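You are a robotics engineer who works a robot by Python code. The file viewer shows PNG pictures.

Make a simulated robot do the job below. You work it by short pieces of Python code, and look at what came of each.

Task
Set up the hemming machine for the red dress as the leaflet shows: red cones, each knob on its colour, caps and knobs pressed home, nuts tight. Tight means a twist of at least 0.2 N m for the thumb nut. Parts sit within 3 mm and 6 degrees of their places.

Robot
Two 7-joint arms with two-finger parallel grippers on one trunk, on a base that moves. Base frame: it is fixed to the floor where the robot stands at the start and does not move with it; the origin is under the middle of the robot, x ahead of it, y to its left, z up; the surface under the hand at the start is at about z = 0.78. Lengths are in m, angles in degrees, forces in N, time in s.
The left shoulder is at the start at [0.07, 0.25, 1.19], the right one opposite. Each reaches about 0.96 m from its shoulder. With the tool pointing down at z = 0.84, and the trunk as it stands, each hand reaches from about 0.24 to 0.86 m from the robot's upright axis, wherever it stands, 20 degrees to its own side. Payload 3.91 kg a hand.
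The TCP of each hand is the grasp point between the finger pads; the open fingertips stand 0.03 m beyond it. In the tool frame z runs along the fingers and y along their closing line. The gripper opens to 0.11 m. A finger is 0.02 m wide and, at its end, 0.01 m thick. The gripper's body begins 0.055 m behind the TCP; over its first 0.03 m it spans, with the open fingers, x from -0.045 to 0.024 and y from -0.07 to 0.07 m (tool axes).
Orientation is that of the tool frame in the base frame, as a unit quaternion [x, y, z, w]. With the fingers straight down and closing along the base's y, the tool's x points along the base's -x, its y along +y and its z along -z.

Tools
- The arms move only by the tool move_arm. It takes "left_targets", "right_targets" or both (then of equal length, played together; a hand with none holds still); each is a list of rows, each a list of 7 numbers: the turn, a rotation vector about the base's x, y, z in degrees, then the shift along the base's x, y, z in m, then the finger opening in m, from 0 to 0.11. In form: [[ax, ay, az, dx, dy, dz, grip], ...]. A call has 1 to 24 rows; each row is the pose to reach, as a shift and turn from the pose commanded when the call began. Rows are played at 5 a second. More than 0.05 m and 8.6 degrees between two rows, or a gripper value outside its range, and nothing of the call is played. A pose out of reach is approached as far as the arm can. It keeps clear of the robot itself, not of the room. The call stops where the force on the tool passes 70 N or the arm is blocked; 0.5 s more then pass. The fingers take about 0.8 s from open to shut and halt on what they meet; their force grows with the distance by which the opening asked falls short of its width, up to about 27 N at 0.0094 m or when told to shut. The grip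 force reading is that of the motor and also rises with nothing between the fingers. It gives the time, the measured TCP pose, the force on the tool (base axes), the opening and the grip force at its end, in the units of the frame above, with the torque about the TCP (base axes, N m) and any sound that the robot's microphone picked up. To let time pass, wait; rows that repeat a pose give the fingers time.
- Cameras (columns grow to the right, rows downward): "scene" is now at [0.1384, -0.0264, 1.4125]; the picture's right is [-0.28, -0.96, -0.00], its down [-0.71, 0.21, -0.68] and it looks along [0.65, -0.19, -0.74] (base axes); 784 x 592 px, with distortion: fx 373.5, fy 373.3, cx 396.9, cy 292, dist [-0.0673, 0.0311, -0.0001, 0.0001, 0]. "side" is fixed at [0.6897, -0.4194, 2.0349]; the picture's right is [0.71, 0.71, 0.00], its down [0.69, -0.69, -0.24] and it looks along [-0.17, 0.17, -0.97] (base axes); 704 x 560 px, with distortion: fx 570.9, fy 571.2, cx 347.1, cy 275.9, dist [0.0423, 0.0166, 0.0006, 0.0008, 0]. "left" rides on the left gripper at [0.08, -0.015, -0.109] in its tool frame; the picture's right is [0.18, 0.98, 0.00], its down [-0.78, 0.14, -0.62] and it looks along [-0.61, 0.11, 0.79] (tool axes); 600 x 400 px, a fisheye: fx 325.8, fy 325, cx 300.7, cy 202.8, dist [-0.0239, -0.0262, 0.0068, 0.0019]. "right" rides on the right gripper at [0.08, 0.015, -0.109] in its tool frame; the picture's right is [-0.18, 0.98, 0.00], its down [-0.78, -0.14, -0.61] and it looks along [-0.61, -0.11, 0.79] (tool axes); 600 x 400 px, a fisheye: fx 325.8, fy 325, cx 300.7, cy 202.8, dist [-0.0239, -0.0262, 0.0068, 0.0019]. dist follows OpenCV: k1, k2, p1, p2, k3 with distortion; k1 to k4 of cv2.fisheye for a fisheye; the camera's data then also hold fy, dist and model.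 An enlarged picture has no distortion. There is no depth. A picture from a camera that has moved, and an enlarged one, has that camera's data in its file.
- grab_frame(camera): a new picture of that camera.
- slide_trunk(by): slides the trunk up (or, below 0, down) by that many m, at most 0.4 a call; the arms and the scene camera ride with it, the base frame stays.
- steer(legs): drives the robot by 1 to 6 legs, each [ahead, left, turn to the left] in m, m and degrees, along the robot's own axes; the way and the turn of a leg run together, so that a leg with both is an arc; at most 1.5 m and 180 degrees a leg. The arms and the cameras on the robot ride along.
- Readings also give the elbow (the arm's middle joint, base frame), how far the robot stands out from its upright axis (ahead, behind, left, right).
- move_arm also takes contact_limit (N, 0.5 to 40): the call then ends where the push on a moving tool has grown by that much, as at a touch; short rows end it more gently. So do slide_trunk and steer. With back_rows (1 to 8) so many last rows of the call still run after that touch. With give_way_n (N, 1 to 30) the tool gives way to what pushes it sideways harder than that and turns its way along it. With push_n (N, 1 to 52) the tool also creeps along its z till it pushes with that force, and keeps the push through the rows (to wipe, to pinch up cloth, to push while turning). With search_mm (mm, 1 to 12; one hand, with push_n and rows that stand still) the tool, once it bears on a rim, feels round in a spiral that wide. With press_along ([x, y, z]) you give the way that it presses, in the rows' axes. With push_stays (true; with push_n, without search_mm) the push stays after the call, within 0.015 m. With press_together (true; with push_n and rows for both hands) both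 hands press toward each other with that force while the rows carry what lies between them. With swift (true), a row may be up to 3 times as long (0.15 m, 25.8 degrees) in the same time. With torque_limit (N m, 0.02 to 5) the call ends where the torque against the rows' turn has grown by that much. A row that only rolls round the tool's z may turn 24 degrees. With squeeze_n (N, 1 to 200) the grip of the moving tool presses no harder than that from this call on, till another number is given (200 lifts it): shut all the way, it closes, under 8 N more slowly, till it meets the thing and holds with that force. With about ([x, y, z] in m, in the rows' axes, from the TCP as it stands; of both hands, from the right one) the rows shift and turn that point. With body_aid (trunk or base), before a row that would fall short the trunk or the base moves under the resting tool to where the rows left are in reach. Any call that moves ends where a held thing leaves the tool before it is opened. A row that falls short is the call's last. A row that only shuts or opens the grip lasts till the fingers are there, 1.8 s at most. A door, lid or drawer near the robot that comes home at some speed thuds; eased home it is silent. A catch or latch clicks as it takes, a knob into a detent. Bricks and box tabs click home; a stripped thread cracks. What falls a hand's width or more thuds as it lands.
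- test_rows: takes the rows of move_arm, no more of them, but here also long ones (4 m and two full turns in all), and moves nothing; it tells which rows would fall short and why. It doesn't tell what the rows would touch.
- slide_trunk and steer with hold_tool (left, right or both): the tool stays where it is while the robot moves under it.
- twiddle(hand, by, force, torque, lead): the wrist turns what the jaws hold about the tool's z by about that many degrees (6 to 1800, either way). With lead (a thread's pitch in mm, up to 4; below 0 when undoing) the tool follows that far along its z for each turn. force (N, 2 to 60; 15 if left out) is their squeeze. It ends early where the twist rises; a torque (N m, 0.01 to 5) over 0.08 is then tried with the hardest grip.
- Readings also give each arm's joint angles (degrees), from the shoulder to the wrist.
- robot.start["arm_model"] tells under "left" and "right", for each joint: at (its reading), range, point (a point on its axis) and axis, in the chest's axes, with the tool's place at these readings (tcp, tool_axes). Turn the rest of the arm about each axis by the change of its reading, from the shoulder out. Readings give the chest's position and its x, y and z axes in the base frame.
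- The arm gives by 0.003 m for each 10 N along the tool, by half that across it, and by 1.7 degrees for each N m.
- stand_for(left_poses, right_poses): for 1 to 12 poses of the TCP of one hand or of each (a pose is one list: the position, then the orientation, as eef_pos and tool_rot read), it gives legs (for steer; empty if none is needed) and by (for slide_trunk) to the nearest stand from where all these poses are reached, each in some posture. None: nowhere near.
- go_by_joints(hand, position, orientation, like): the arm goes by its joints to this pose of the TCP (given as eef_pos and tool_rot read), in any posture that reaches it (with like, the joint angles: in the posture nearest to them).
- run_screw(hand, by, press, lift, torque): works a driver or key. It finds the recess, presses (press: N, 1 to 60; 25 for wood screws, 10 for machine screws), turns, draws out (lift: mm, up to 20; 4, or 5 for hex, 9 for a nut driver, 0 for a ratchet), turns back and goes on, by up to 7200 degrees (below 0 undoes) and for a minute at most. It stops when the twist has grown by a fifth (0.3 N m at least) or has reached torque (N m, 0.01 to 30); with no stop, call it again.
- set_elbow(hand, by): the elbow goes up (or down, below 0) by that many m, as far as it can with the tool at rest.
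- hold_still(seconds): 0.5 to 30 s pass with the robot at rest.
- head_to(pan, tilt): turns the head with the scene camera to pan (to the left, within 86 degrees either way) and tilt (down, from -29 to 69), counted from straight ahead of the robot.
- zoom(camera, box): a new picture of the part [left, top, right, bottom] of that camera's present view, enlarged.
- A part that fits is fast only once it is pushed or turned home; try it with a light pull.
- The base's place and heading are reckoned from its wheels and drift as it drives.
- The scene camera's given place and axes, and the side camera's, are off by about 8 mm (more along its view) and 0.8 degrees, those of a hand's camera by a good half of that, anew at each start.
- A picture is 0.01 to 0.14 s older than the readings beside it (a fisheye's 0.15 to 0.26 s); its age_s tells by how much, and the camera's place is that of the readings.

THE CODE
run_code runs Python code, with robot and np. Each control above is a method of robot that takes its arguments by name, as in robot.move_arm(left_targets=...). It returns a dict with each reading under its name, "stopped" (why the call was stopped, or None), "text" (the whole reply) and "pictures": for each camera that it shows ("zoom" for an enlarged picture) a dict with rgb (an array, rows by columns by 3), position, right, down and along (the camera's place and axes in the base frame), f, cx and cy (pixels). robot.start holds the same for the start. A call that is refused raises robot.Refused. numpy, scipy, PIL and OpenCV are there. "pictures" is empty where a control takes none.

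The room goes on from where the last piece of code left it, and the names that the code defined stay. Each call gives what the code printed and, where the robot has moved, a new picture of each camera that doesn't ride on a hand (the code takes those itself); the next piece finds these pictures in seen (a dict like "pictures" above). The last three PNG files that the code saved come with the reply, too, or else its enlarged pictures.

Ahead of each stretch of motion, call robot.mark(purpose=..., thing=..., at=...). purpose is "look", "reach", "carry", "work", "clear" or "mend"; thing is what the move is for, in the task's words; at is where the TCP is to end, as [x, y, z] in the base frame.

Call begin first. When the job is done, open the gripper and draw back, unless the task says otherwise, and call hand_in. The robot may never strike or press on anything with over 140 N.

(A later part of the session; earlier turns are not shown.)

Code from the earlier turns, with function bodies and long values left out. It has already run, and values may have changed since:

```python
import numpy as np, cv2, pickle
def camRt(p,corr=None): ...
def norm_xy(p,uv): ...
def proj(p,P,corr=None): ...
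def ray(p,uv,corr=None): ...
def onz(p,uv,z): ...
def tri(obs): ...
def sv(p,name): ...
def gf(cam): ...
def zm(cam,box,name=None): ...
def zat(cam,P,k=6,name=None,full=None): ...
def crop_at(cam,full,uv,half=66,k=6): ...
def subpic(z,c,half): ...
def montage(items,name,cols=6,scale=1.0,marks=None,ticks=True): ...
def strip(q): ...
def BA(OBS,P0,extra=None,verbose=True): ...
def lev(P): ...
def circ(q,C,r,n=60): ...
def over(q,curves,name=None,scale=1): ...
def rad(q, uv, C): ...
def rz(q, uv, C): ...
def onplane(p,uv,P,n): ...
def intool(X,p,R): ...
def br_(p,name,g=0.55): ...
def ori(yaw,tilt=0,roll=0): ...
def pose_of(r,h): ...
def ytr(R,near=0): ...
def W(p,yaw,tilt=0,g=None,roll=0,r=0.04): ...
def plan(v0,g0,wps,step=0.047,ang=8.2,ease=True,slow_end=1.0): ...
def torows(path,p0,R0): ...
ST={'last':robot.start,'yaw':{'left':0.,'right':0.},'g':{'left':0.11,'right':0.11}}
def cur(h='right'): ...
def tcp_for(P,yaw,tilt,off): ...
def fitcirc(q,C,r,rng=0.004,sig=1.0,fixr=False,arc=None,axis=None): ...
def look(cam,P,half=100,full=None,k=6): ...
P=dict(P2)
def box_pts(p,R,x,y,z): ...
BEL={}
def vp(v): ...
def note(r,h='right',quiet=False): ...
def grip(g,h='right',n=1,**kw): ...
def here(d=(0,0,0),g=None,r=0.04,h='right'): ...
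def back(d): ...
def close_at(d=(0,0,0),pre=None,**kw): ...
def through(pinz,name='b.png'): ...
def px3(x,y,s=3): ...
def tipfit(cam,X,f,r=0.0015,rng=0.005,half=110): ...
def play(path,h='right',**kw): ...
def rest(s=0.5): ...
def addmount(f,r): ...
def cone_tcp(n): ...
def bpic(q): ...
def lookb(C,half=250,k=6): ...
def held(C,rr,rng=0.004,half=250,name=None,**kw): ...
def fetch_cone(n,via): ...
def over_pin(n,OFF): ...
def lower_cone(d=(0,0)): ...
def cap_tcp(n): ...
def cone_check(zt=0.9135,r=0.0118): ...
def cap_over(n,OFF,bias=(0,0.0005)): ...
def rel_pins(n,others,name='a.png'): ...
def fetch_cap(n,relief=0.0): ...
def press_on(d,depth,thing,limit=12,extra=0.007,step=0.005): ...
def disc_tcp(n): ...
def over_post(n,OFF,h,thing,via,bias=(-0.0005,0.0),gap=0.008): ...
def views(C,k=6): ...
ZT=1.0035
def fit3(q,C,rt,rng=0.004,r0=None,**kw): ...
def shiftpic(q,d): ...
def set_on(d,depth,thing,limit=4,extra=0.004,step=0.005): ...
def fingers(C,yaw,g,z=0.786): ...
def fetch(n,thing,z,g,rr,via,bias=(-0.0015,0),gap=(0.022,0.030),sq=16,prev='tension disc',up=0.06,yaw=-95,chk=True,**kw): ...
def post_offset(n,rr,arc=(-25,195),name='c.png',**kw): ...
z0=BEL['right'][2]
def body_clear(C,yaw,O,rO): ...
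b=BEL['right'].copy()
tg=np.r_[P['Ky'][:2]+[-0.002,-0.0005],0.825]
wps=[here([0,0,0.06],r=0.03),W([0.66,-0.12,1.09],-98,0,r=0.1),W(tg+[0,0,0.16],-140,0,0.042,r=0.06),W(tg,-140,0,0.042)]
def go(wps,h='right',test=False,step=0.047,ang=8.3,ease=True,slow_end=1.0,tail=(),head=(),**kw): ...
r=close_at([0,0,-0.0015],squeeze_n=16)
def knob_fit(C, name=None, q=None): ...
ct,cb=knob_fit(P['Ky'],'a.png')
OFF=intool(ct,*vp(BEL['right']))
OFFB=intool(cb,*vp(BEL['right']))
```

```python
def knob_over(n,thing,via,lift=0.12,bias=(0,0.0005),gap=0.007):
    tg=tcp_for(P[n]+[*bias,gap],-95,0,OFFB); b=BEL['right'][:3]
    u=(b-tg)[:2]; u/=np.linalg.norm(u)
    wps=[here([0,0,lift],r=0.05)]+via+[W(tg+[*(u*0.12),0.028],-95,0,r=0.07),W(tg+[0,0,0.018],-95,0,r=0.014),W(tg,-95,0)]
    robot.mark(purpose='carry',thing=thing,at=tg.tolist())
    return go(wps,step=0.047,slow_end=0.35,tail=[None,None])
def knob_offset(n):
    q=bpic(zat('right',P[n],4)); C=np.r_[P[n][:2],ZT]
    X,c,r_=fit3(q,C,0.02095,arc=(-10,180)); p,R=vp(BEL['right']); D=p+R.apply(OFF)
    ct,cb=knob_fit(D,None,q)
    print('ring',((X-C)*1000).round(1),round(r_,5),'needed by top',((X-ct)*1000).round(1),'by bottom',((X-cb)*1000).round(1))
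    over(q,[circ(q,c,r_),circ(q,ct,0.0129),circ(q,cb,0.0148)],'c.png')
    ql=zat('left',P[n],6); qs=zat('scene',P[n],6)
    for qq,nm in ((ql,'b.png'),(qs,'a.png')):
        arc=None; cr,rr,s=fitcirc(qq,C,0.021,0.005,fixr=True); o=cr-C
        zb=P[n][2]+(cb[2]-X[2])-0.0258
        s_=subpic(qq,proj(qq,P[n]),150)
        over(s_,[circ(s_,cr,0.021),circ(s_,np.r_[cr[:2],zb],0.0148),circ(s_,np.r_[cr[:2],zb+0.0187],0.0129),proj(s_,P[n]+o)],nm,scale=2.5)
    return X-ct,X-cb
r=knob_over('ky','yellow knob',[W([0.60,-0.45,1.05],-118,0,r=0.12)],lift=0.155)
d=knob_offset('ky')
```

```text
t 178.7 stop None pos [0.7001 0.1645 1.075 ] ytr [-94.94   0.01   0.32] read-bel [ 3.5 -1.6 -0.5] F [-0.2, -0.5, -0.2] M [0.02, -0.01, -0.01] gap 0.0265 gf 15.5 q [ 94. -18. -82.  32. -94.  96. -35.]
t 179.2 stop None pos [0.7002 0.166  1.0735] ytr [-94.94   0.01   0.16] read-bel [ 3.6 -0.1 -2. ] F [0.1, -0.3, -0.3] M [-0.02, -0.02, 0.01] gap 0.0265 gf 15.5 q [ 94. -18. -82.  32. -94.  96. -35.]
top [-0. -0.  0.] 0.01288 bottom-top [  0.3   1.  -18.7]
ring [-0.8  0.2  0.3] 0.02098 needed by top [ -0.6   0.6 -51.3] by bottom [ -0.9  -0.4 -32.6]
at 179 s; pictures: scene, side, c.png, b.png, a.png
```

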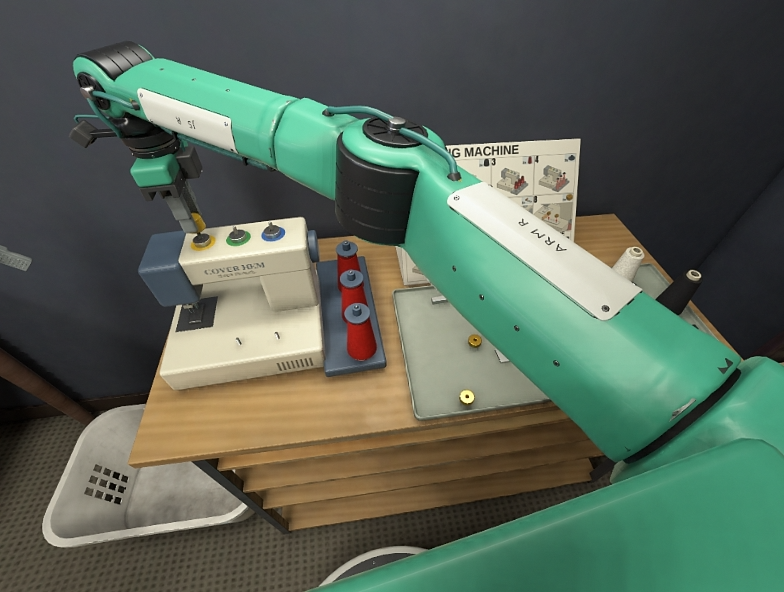

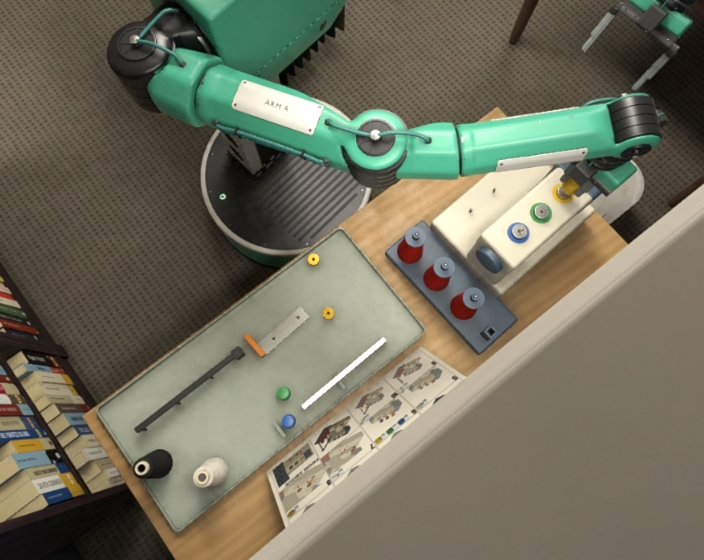

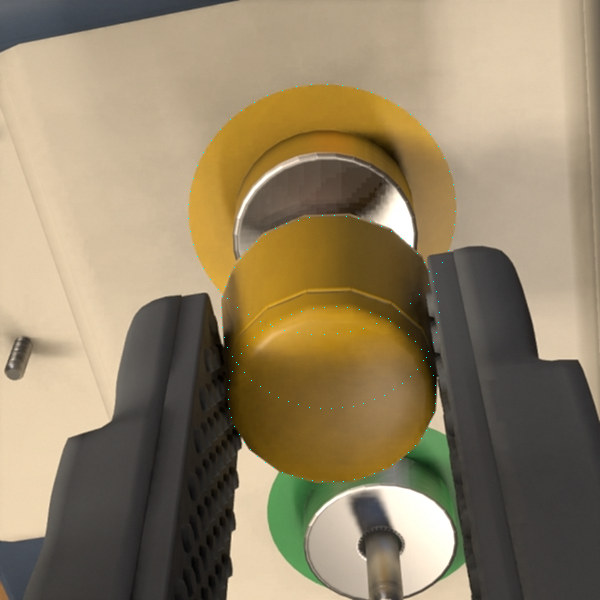

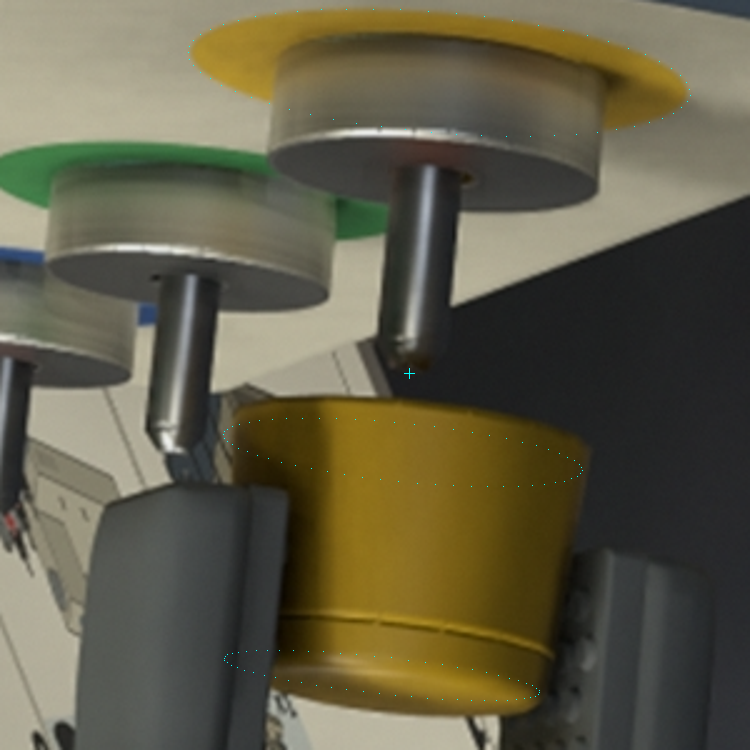

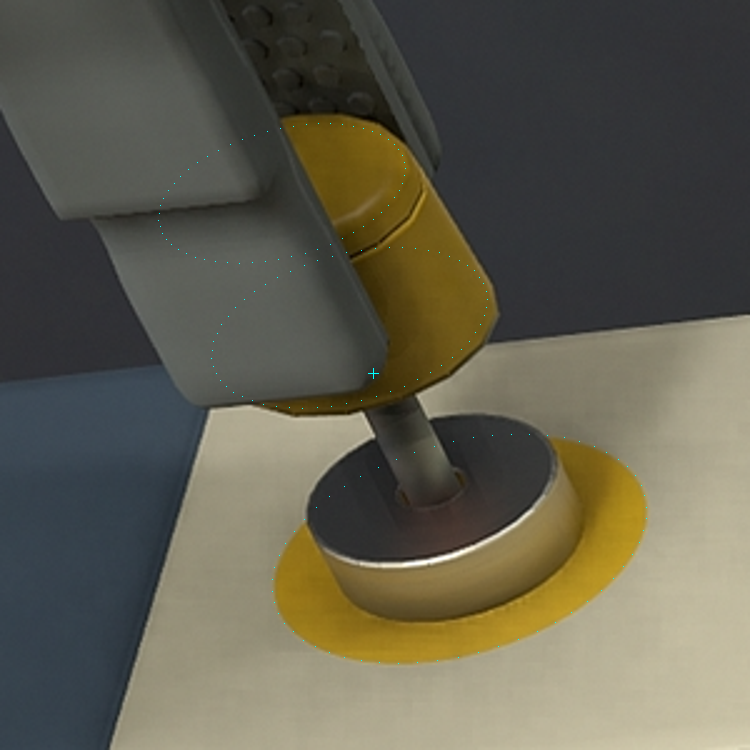

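```python
r,w=press_on((-0.0007,0.0006),0.024,'yellow knob',limit=12,step=0.004)
zat('left',P['ky'],6,'b.png'); zat('scene',P['ky'],6,'a.png')
```

```text
t 181.5 stop stopped in row 8 (right hand): the force on the tool changed by as much as was asked; the commanded pose now lies on the row's line, as far along as the tool got pos [0.6985 0.1667 1.0533] ytr [-94.94   0.1    0.4 ] read-bel [ 2.6 -0.  -2.1] F [1.2, 0.4, 0.9] M [0.0, -0.05, -0.05] gap 0.0265 gf 16.0 q [ 92. -18. -83.  34. -94.  95. -34.]
   TEXT: ['heard: snap', "stopped in row 8 (right hand): the force on the tool changed by as much as was asked; the commanded pose now lies on the row's line, as far along as the tool got"]
went 0.0202 of 0.024
at 181 s; pictures: scene, side, b.png, a.png
```

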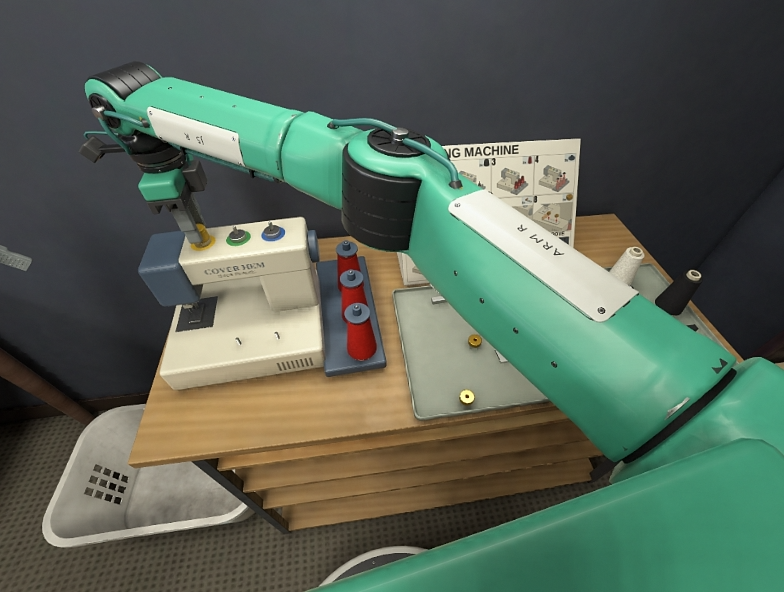

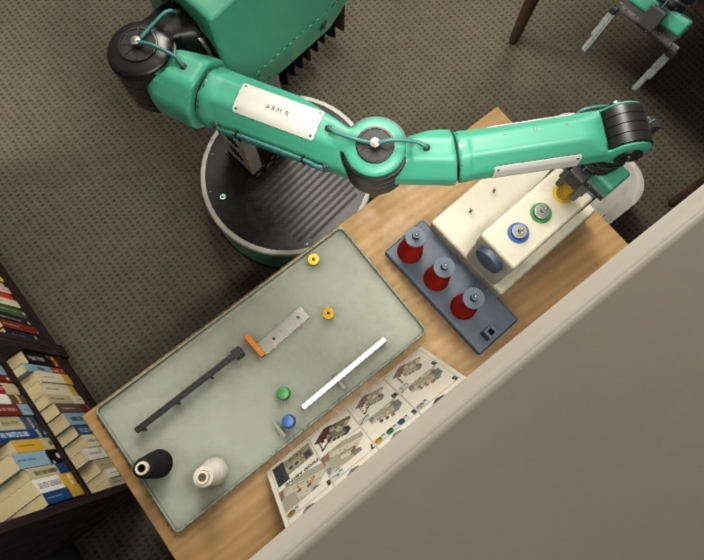

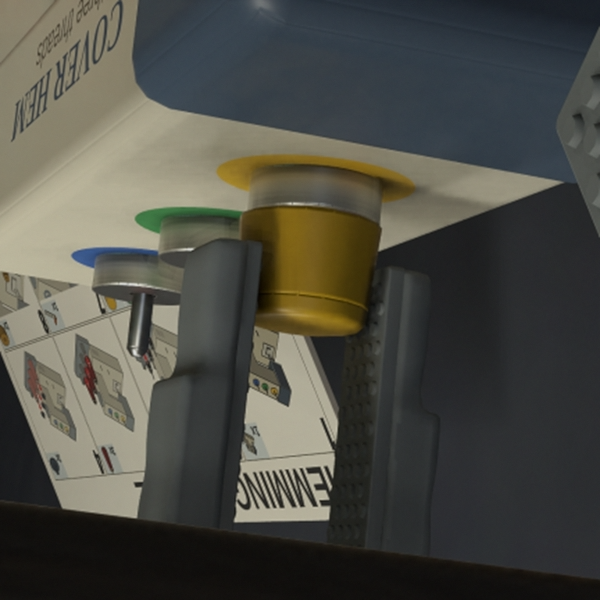

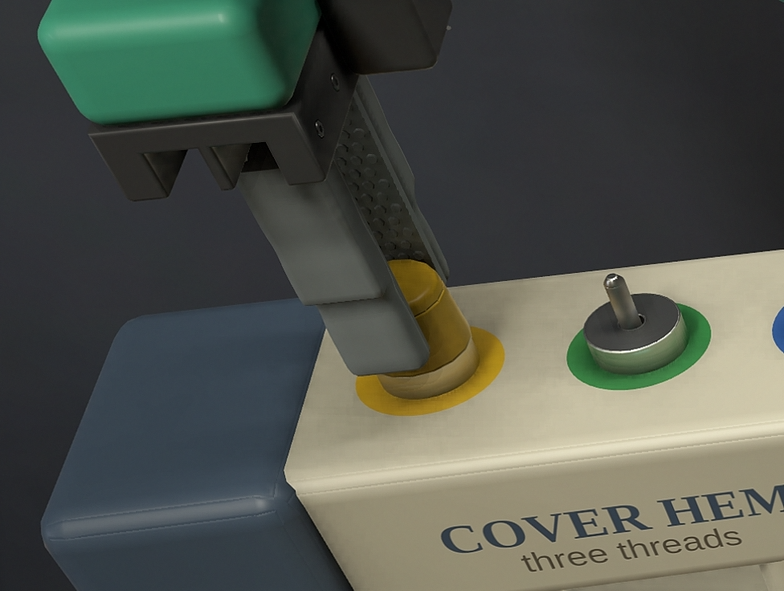

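```python
def fetch_knob(n,thing,prev,z=0.8245):
    global OFF,OFFB
    fetch(n,thing,z,0.042,0.0127,[W([0.66,-0.10,1.10],-95,0,r=0.1)],bias=(-0.0015,-0.0005),gap=(0.023,0.031),prev=prev,up=0.05)
    ct,cb=knob_fit(P[n]); OFF=intool(ct,*vp(BEL['right'])); OFFB=intool(cb,*vp(BEL['right']))
fetch_knob('Kg','green knob','yellow knob')
r=knob_over('kg','green knob',[W([0.61,-0.25,1.06],-95,0,r=0.1)],bias=(-0.0004,0.001),gap=0.008)
d=knob_offset('kg')
```

```text
t 182.0 stop None pos [0.6997 0.1663 1.0515] ytr [-94.94   0.01   0.32] read-bel [ 3.8 -0.4 -3.9] F [0.7, 0.0, 0.7] M [0.02, 0.02, 0.03] gap 0.0427 gf 0.0 q [ 92. -17. -83.  34. -94.  95. -34.]
t 187.2 stop None pos [ 0.5636 -0.482   0.8205] ytr [-94.94   0.01   0.32] read-bel [ 2.1  0.6 -4. ] F [0.2, -1.0, 0.2] M [0.03, -0.02, 0.0] gap 0.0427 gf 0.0 q [  65.   67.  -85.   90. -100.   72.  -61.]
seen [ 0.5641 -0.4851  0.803 ] d [ 1.1 -3.   0. ] r 0.01265 score 0.83 tool [-0.0023  0.0028  0.0215]
t 188.3 stop None pos [ 0.5625 -0.4807  0.8207] ytr [-94.94   0.08   0.08] read-bel [ 1.   1.9 -3.8] F [-0.4, 1.5, 0.0] M [0.04, 0.04, 0.01] gap 0.0277 gf 15.7 q [  65.   67.  -85.   90. -100.   72.  -61.]
seen [ 0.5624 -0.4841  0.803 ] d [-0.6 -2.   0. ] r 0.0127 score 0.69 tool [-0.0014  0.001   0.0215]
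top [-1.3 -3.5  0. ] 0.01411 bottom-top [  0.6   0.7 -18.7]
t 193.4 stop None pos [0.6936 0.1065 1.0725] ytr [-94.94   0.08   0.08] read-bel [ 2. -1. -5.] F [-0.1, -1.0, 0.1] M [-0.01, -0.02, 0.01] gap 0.0277 gf 15.7 q [ 93.  -6. -82.  50. -93.  97. -29.]
top [-0.  -1.3  0. ] 0.01308 bottom-top [  0.5   1.5 -18.7]
ring [ 0.2 -1.4  3.5] 0.02135 needed by top [  1.3  -0.3 -49. ] by bottom [  0.7  -1.9 -30.3]
at 193 s; pictures: scene, side, c.png, b.png, a.png
```

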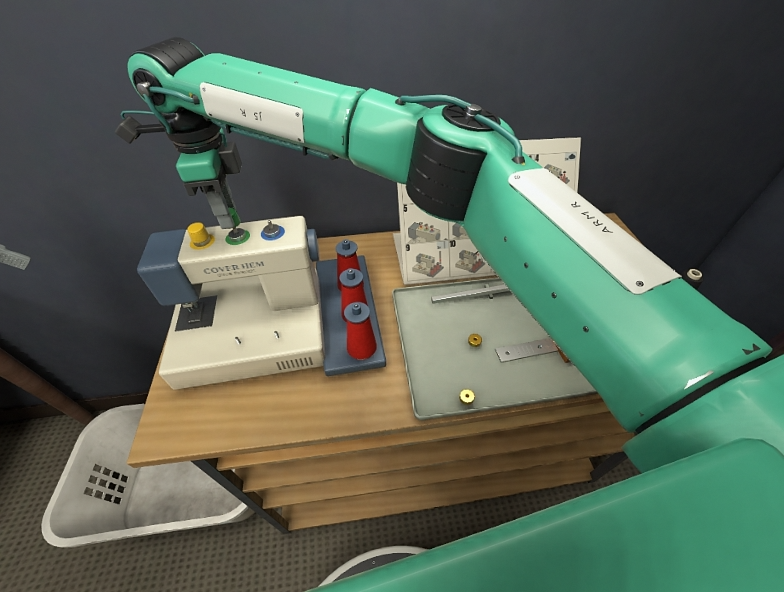

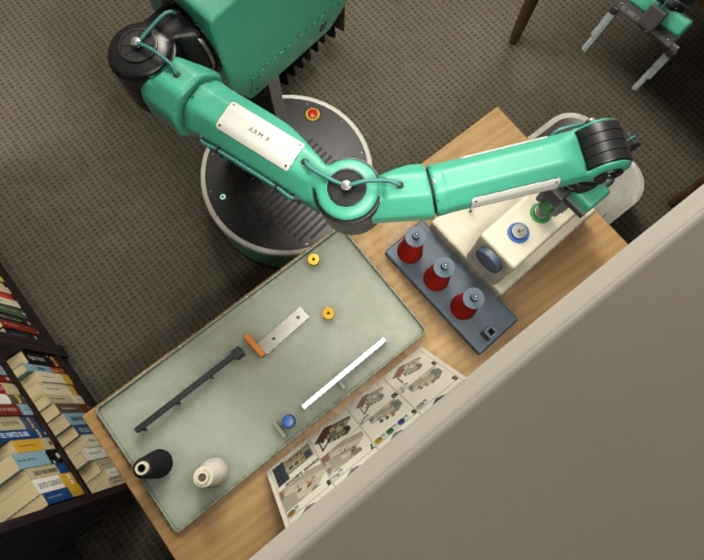

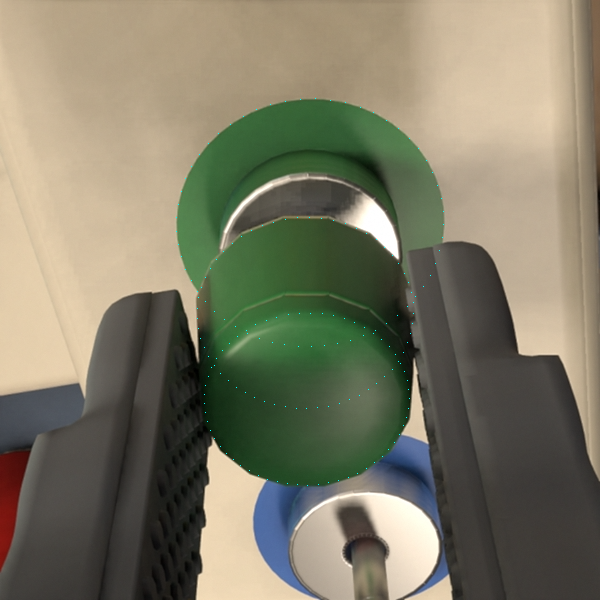

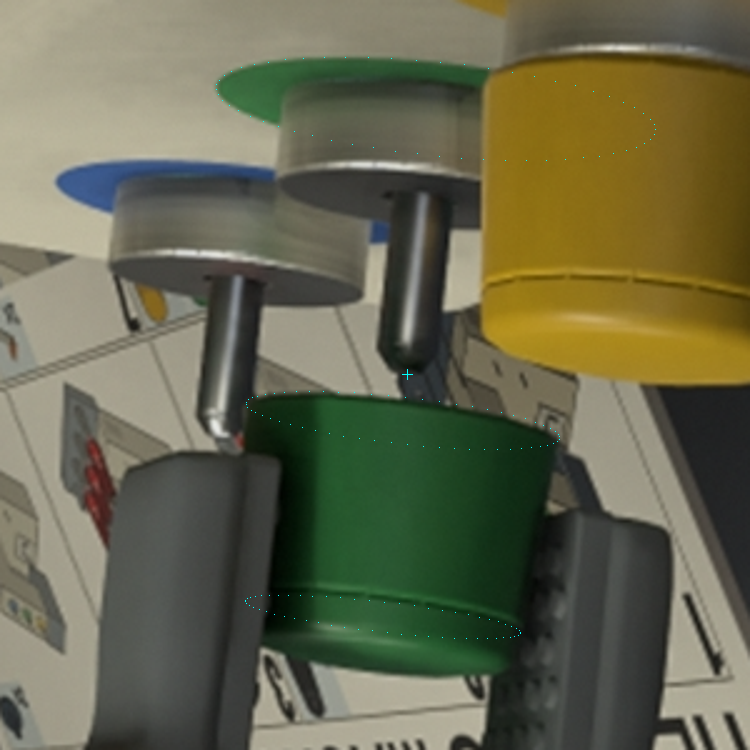

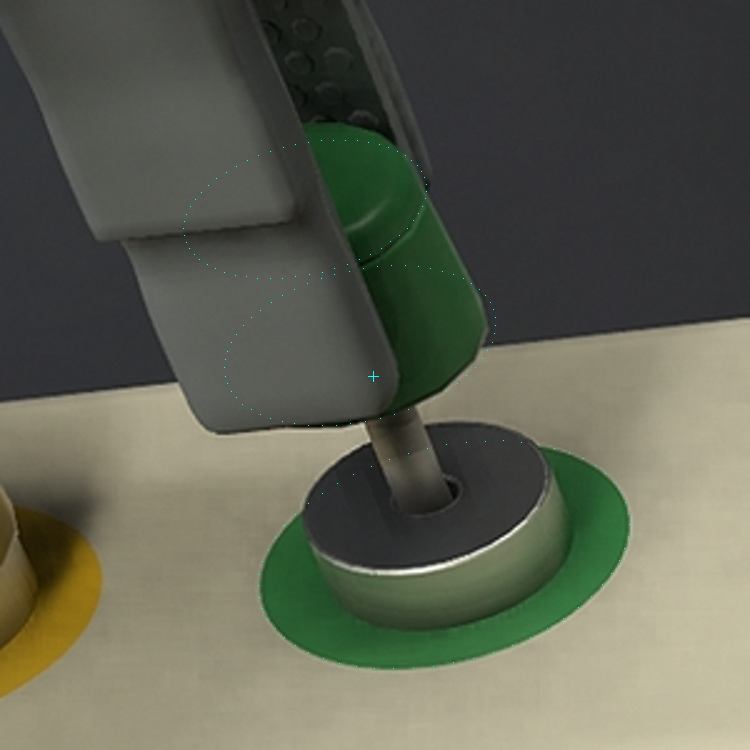

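```python
r,w=press_on((0.0006,-0.0007),0.022,'green knob',limit=12,step=0.004)
assert 'snap' in r['text']
zat('left',P['kg'],6,'d.png')
BEL['right'][2]=cur()[2]+0.001
fetch_knob('Kb','blue knob','green knob',z=0.8255)
r=knob_over('kb','blue knob',[W([0.63,-0.28,1.06],-95,0,r=0.1)],bias=(-0.0002,0.0005),gap=0.008)
d=knob_offset('kb')
```

```text
t 195.9 stop stopped in row 8 (right hand): the force on the tool changed by as much as was asked; the commanded pose now lies on the row's line, as far along as the tool got pos [0.6936 0.1072 1.0514] ytr [-94.94   0.17   0.15] read-bel [ 1.4  0.4 -4.9] F [-1.3, 2.7, 1.7] M [0.06, 0.01, -0.04] gap 0.0277 gf 15.2 q [ 91.  -6. -83.  50. -93.  96. -29.]
   TEXT: ['heard: snap', "stopped in row 8 (right hand): the force on the tool changed by as much as was asked; the commanded pose now lies on the row's line, as far along as the tool got"]
went 0.0211 of 0.022
t 196.6 stop None pos [0.6951 0.1051 1.0499] ytr [-94.94   0.     0.  ] read-bel [ 2.9 -1.7 -2.5] F [0.6, 0.3, 0.4] M [-0.04, 0.01, 0.0] gap 0.0416 gf 0.1 q [ 91.  -6. -83.  50. -93.  96. -29.]
t 201.8 stop None pos [ 0.6123 -0.5149  0.8247] ytr [-94.94   0.16  -0.01] read-bel [ 2.   0.3 -0.8] F [-0.3, -1.3, -0.2] M [0.02, 0.03, -0.02] gap 0.0416 gf 0.0 q [ 68.  62. -85.  77. -97.  74. -69.]
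seen [ 0.6121 -0.5162  0.803 ] d [ 0.3 -1.5  0. ] r 0.01302 score 1.06 tool [-0.0008  0.0018  0.0225]
t 202.8 stop None pos [ 0.6123 -0.5149  0.8237] ytr [-94.94   0.07  -0.25] read-bel [ 2.   0.3 -1.8] F [-0.4, -0.2, -0.2] M [0.0, -0.05, 0.02] gap 0.0262 gf 16.0 q [ 68.  62. -85.  77. -97.  74. -69.]
seen [ 0.6111 -0.5177  0.803 ] d [-0.7 -3.   0. ] r 0.013 score 1.06 tool [-0.0024  0.0011  0.0225]
top [-0.6 -3.   0. ] 0.01305 bottom-top [  0.1   1.1 -18.7]
t 207.7 stop None pos [0.688  0.0464 1.0782] ytr [-94.94   0.08  -0.08] read-bel [ 1.2 -0.3 -0.3] F [0.1, -0.3, 0.4] M [0.0, 0.04, -0.01] gap 0.0262 gf 16.4 q [ 92.   3. -81.  61. -92.  99. -28.]
top [-0.2 -0.2  0. ] 0.01289 bottom-top [  0.3   1.  -18.7]
ring [ 0.  -1.1 -0.1] 0.02094 needed by top [  0.6  -0.3 -52.6] by bottom [  0.2  -1.3 -33.9]
at 208 s; pictures: scene, side, c.png, b.png, a.png
```

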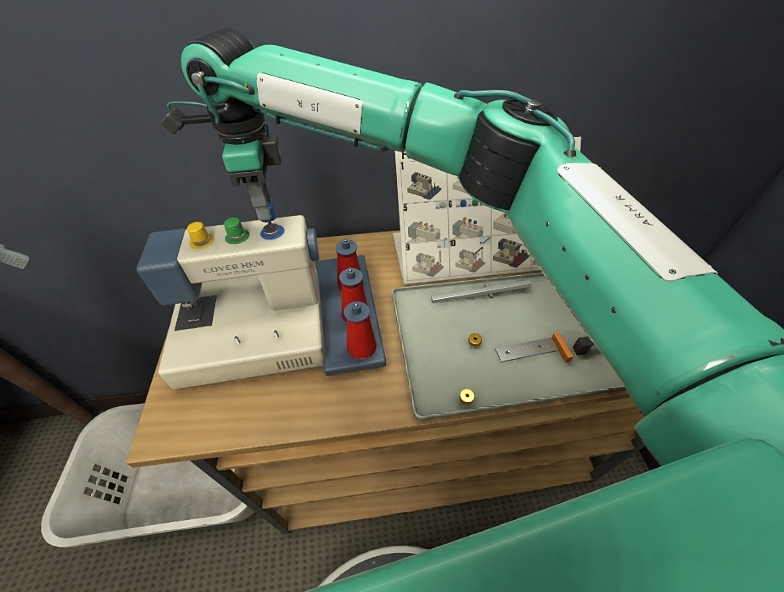

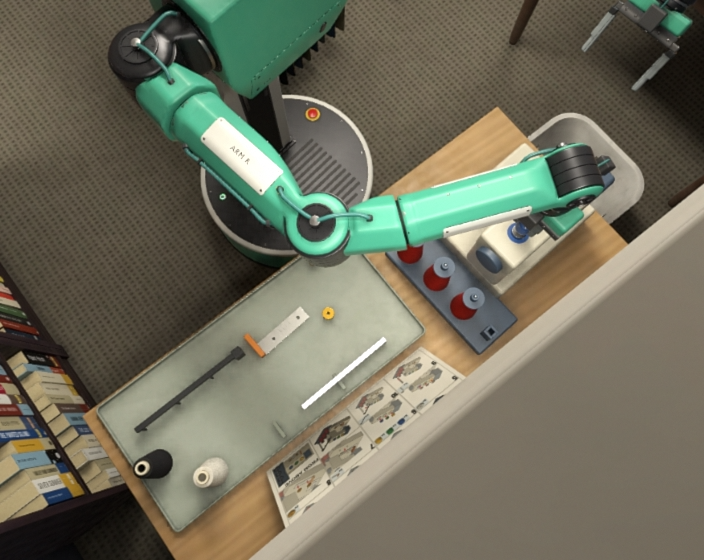

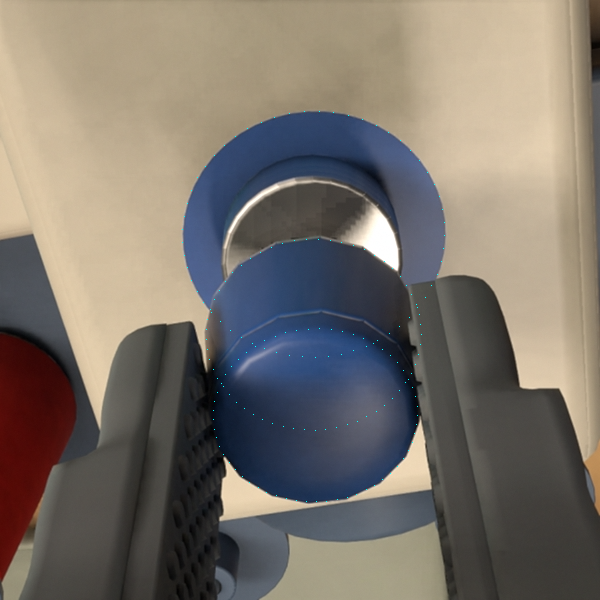

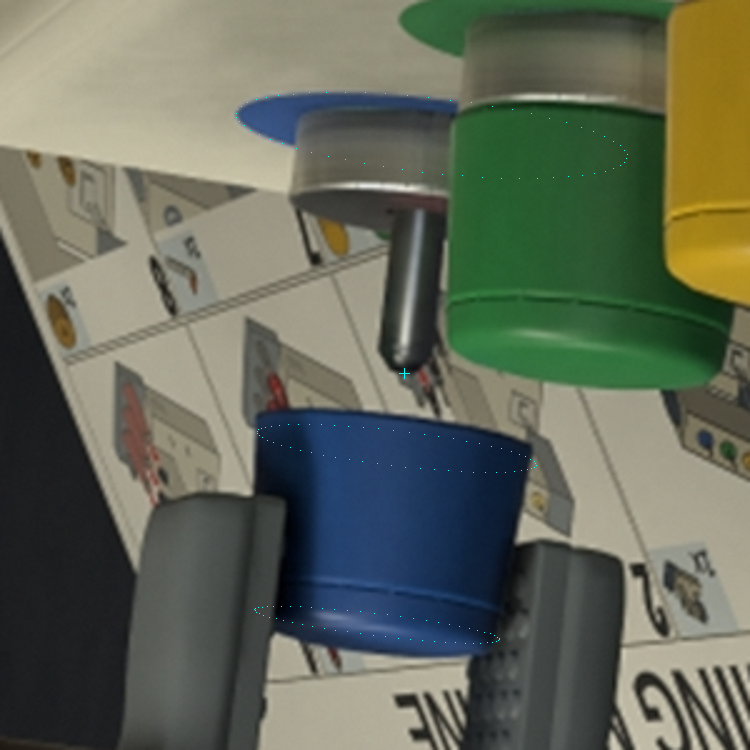

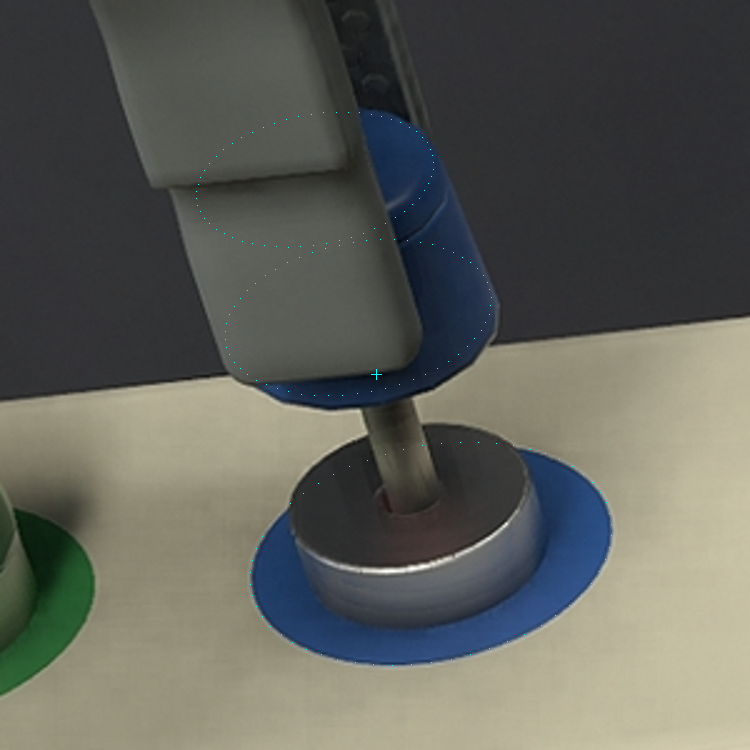

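```python
r,w=press_on((0.0005,-0.0001),0.024,'blue knob',limit=12,step=0.004)
assert 'snap' in r['text']
robot.mark(purpose='clear',thing='blue knob',at=(BEL['right'][:3]+[0,0,0.05]).tolist())
grip(0.042)
BEL['right'][2]=0.5*(BEL['right'][2]+cur()[2]+0.001)
GY=-183.8; tg=np.array([0.459,-0.4560,0.8208])
wps=[here([0,0,0.05],r=0.03),W([0.63,-0.11,1.09],-115,0,0.03,r=0.1),W(tg+[0,0,0.11],GY,0,0.026,r=0.06),W(tg,GY,0,0.026)]
go(wps,test=True)
robot.mark(purpose='reach',thing='hem guide',at=tg.tolist())
r=go(wps,step=0.046,slow_end=0.35,tail=[None])
for n in ('g1','g2'): held(P[n],0.0038,0.005)
zat('right',P['g2']-[0,0.03,0],2.2,'a.png'); zat('scene',P['g2']-[0,0.03,0],5,'b.png'); zat('scene',P['kg'],6,'c.png')
```

```text
t 210.0 stop stopped in row 8 (right hand): the force on the tool changed by as much as was asked; the commanded pose now lies on the row's line, as far along as the tool got pos [0.6892 0.0461 1.0542] ytr [-94.94   0.17   0.15] read-bel [ 1.9 -0.5 -0.3] F [1.2, 1.0, 3.2] M [0.06, -0.05, -0.01] gap 0.0262 gf 16.1 q [ 91.   4. -82.  61. -93.  97. -28.]
   TEXT: ['heard: snap', "stopped in row 8 (right hand): the force on the tool changed by as much as was asked; the commanded pose now lies on the row's line, as far along as the tool got"]
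went 0.024 of 0.024
t 210.7 stop None pos [0.69   0.0464 1.0538] ytr [-94.94   0.01   0.16] read-bel [ 2.7 -0.2 -0.7] F [0.5, 0.6, -0.2] M [-0.02, 0.01, 0.0] gap 0.0419 gf 0.0 q [ 91.   4. -82.  61. -93.  97. -28.]
17 rows: every row is in reach
t 215.3 stop None pos [ 0.4613 -0.4568  0.8185] ytr [-183.78    0.23    0.11] read-bel [ 2.3 -0.8 -2.3] F [-0.7, -1.4, -0.2] M [0.01, 0.0, -0.01] gap 0.0265 gf 0.0 q [  60.   78.  -86.  110. -105.   69.   38.]
seen [ 0.4657 -0.3456  0.7873] d [-2.3  0.9  0. ] r 0.0039 score 2.96 tool [-0.0006 -0.1106  0.0335]
seen [ 0.4612 -0.4152  0.7873] d [-2.3  0.8  0. ] r 0.00399 score 2.91 tool [-0.0005 -0.0408  0.0335]
at 215 s; pictures: scene, side, a.png, b.png, c.png
```

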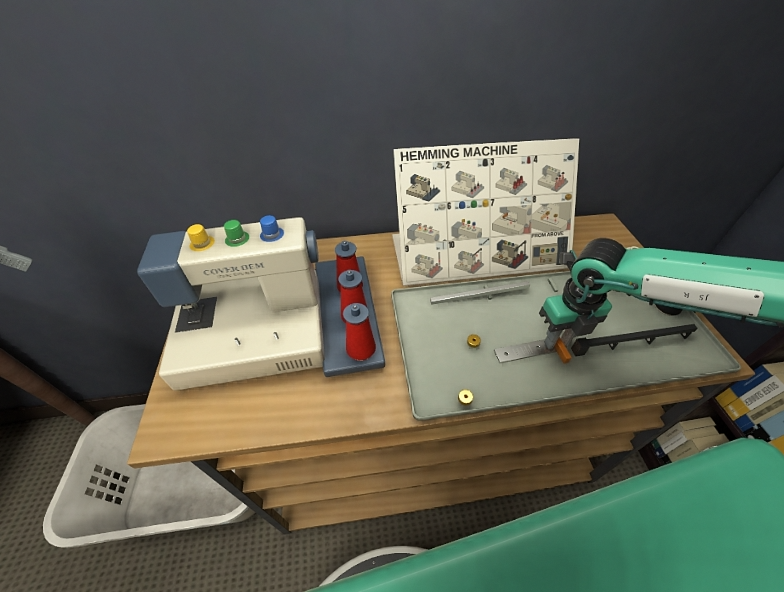

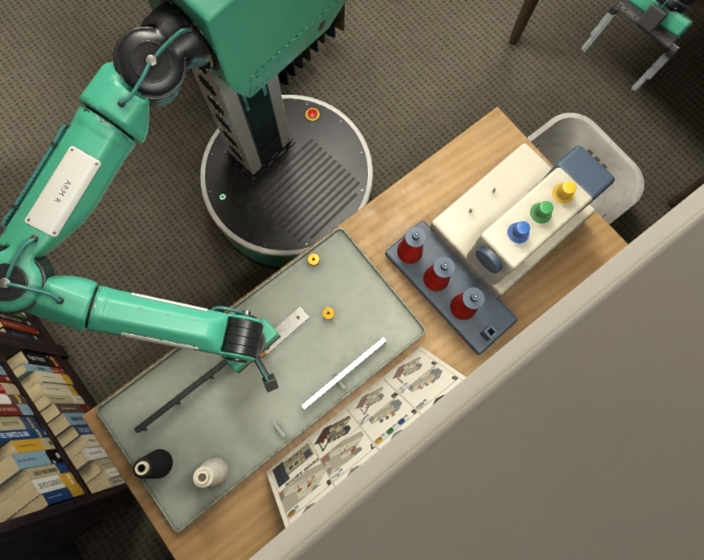

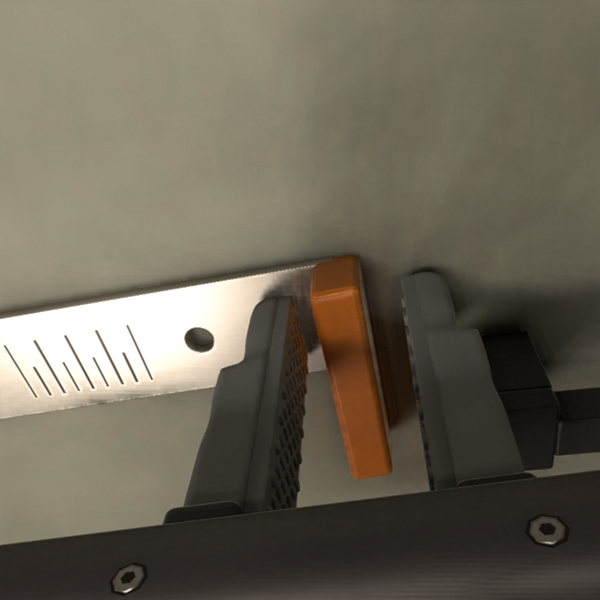

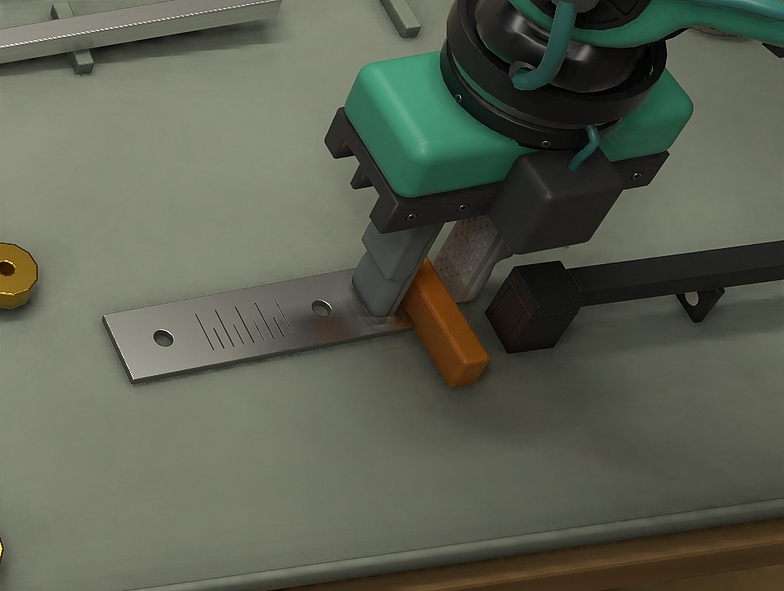

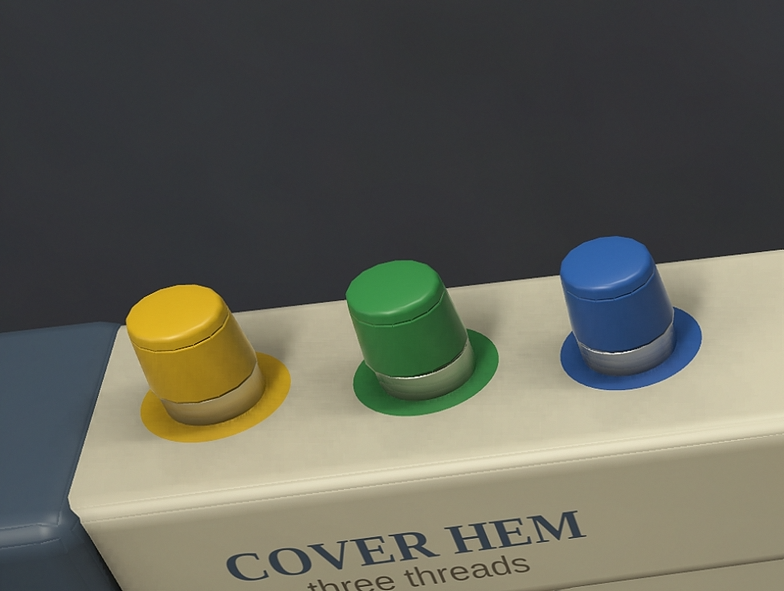

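```python
r=close_at(squeeze_n=200); assert 0.006<r['right_finger_gap']<0.014
G1=held(P['g1'],0.0039,0.004); G2=held(P['g2'],0.0039,0.004)
def guide_pose(G1,G2,zb):
    a=ori(0).apply(G2-G1); s=P['s1']-P['s2']; yaw=np.degrees(np.arctan2(s[1],s[0])-np.arctan2(a[1],a[0]))
    mid=(P['s1']+P['s2'])/2; mid[2]=zb+0.003
    return tcp_for(mid,yaw,0,(G1+G2)/2),yaw
tg,yaw=guide_pose(G1,G2,0.8667+0.009); print(tg,yaw)
wps=[here([0,0,0.07],r=0.035),W([0.46,-0.22,1.01],-118,0,r=0.1),W([0.52,0.08,1.01],-30,0,r=0.08),W(tg+[-0.005,0,0.05],yaw,0,r=0.035),W(tg,yaw,0)]
pp=go(wps,test=True,slow_end=0.4); print(pp.round(3))
```

```text
t 215.9 stop None pos [ 0.4613 -0.4566  0.8186] ytr [-183.78    0.12    0.11] read-bel [ 2.3 -0.6 -2.2] F [0.5, -0.3, -0.1] M [-0.01, 0.03, -0.03] gap 0.0109 gf 27.2 q [  60.   77.  -86.  110. -105.   69.   38.]
seen [ 0.4657 -0.3475  0.7873] d [-2.3 -1.1  0. ] r 0.0039 score 2.98 tool [-0.0005 -0.1087  0.0335]
seen [ 0.4612 -0.4171  0.7873] d [-2.3 -1.1  0. ] r 0.00398 score 2.9 tool [-0.0004 -0.039   0.0335]
[0.589  0.1866 0.9122] -4.636748588340603
26 rows: every row is in reach
[[   0.459   -0.456    0.846 -183.8      0.       0.       0.   ]
 [   0.459   -0.447    0.891 -181.278    0.       0.       0.   ]
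 [   0.459   -0.418    0.91  -173.139    0.       0.       0.   ]
 [   0.459   -0.388    0.925 -164.973    0.       0.       0.   ]
 [   0.459   -0.359    0.94  -156.807    0.       0.       0.   ]
 [   0.46    -0.33     0.954 -148.642    0.       0.       0.   ]
 [   0.46    -0.301    0.969 -140.476    0.       0.       0.   ]
 [   0.46    -0.271    0.984 -132.311    0.       0.       0.   ]
 [   0.461   -0.242    0.995 -124.145    0.       0.       0.   ]
 [   0.464   -0.214    1.004 -115.979    0.       0.       0.   ]
 [   0.467   -0.185    1.009 -107.814    0.       0.       0.   ]
 [   0.473   -0.157    1.01   -99.648    0.       0.       0.   ]
 [   0.478   -0.13     1.01   -91.483    0.       0.       0.   ]
 [   0.484   -0.102    1.01   -83.317    0.       0.       0.   ]
 [   0.489   -0.074    1.01   -75.151    0.       0.       0.   ]
 [   0.495   -0.046    1.01   -66.986    0.       0.       0.   ]
 [   0.5     -0.018    1.01   -58.82     0.       0.       0.   ]
 [   0.506    0.01     1.01   -50.654    0.       0.       0.   ]
 [   0.512    0.037    1.01   -42.489    0.       0.       0.   ]
 [   0.52     0.067    1.007  -34.323    0.       0.       0.   ]
 [   0.533    0.097    1.     -26.158    0.       0.       0.   ]
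 [   0.55     0.131    0.987  -17.992    0.       0.       0.   ]
 [   0.571    0.165    0.972   -9.826    0.       0.       0.   ]
 [   0.586    0.186    0.936   -4.751    0.       0.       0.   ]
 [   0.588    0.187    0.92    -4.637    0.       0.       0.   ]
 [   0.589    0.187    0.912   -4.637    0.       0.       0.   ]]
at 216 s; pictures: scene, side, 626_zoom.png, 628_zoom.png
```

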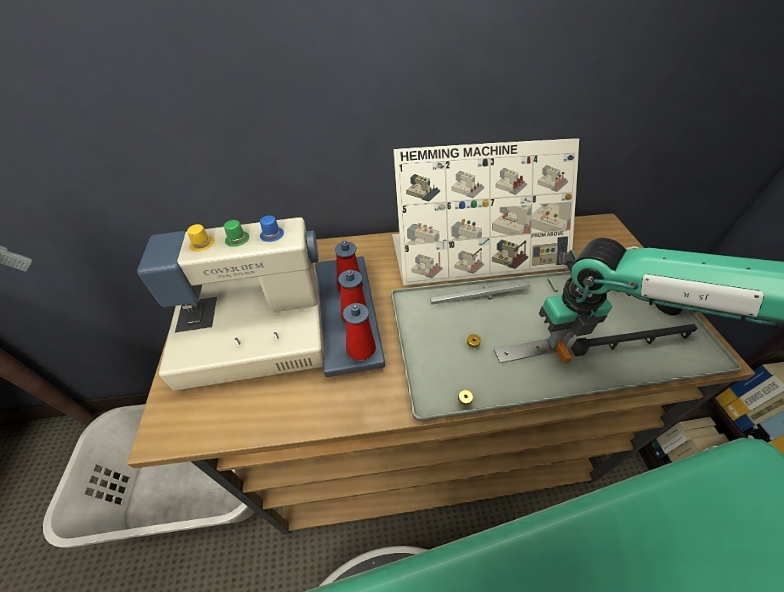

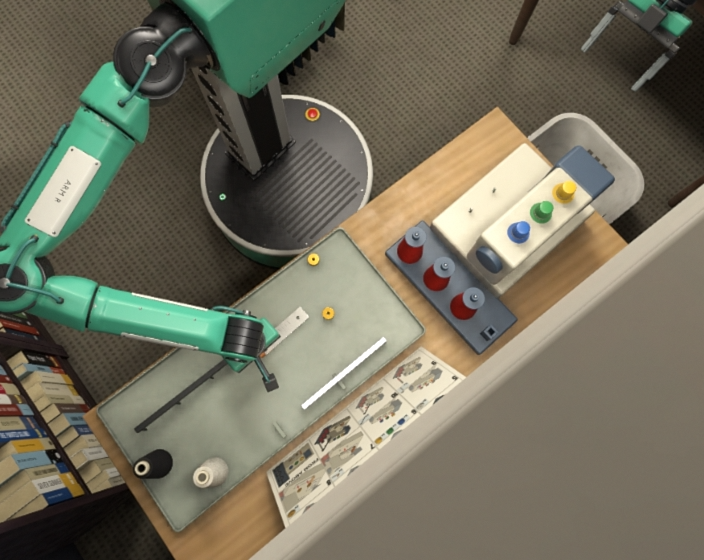

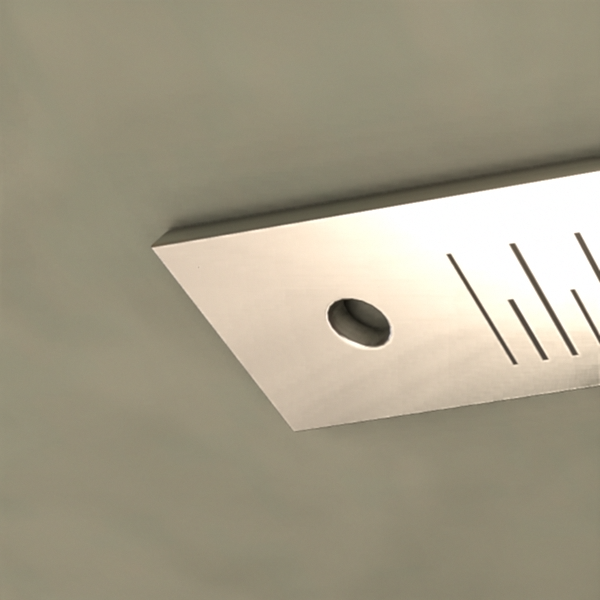

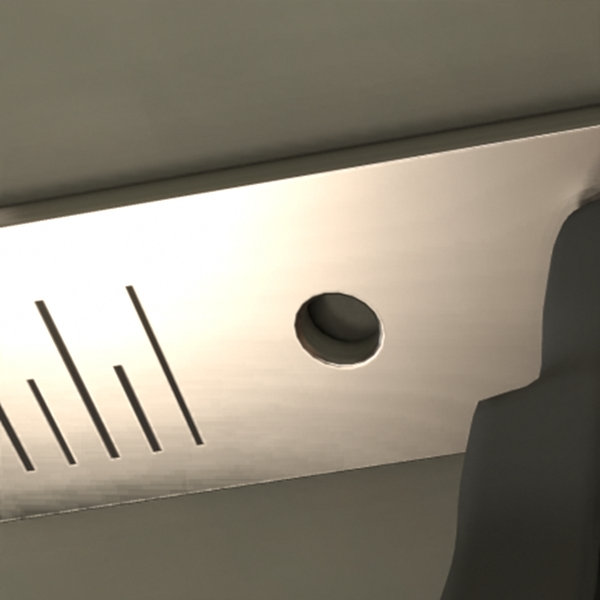

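```python
hv=tg+[0,0,0.034]
wps=[here([0,0,0.07],r=0.035),W([0.46,-0.22,1.01],-118,0,r=0.1),W([0.52,0.08,1.01],-30,0,r=0.08),W(hv+[-0.003,0,0.022],yaw,0,r=0.02),W(hv,yaw,0)]
robot.mark(purpose='carry',thing='hem guide',at=hv.tolist())
r=go(wps,slow_end=0.5,tail=[None,None])
def guide_meas():
    p,R=vp(BEL['right']); it=[];mk={};out={}
    for n,C,rr,fx in (('g1',p+R.apply(G1),0.0039,False),('g2',p+R.apply(G2),0.0039,False),('s2',P['s2'],0.002,True),('s1',P['s1'],0.002,True)):
        q=lookb(C,130); c,r_,s=fitcirc(q,C,rr,0.005,fixr=fx); it.append((n,q)); mk[n]=[proj(q,c),proj(q,C)]; out[n]=c; print(n,((c-C)*1000).round(1),round(r_,5),round(s,2))
    montage(it,'a.png',cols=4,scale=1.1,marks=mk); return out
M=guide_meas(); zat('left',(P['s1']+P['s2'])/2+[0,0,0.02],5,'b.png'); zat('scene',(P['s1']+P['s2'])/2+[0,0,0.02],6,'c.png')
```

```text
t 221.8 stop None pos [0.5896 0.1841 0.9466] ytr [-4.7   0.24  0.22] read-bel [ 0.6 -2.5  0.4] F [-0.2, 0.0, -0.3] M [0.01, 0.01, 0.02] gap 0.0109 gf 27.0 q [  83.   -9.  -88.   64.  -98.   89. -102.]
t 222.1 stop None pos [0.5897 0.1842 0.9466] ytr [-4.7   0.35  0.21] read-bel [ 0.7 -2.4  0.4] F [0.9, -0.7, -0.4] M [0.04, -0.01, -0.05] gap 0.0109 gf 26.9 q [  83.   -9.  -88.   64.  -98.   89. -102.]
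g1 [-0.  -0.1  0. ] 0.00388 1.77
g2 [-0.3 -0.1  0. ] 0.00385 2.09
s2 [1.2 4.9 0. ] 0.002 1.67
s1 [0.6 4.3 0. ] 0.002 1.79
at 222 s; pictures: scene, side, a.png, b.png, c.png
```

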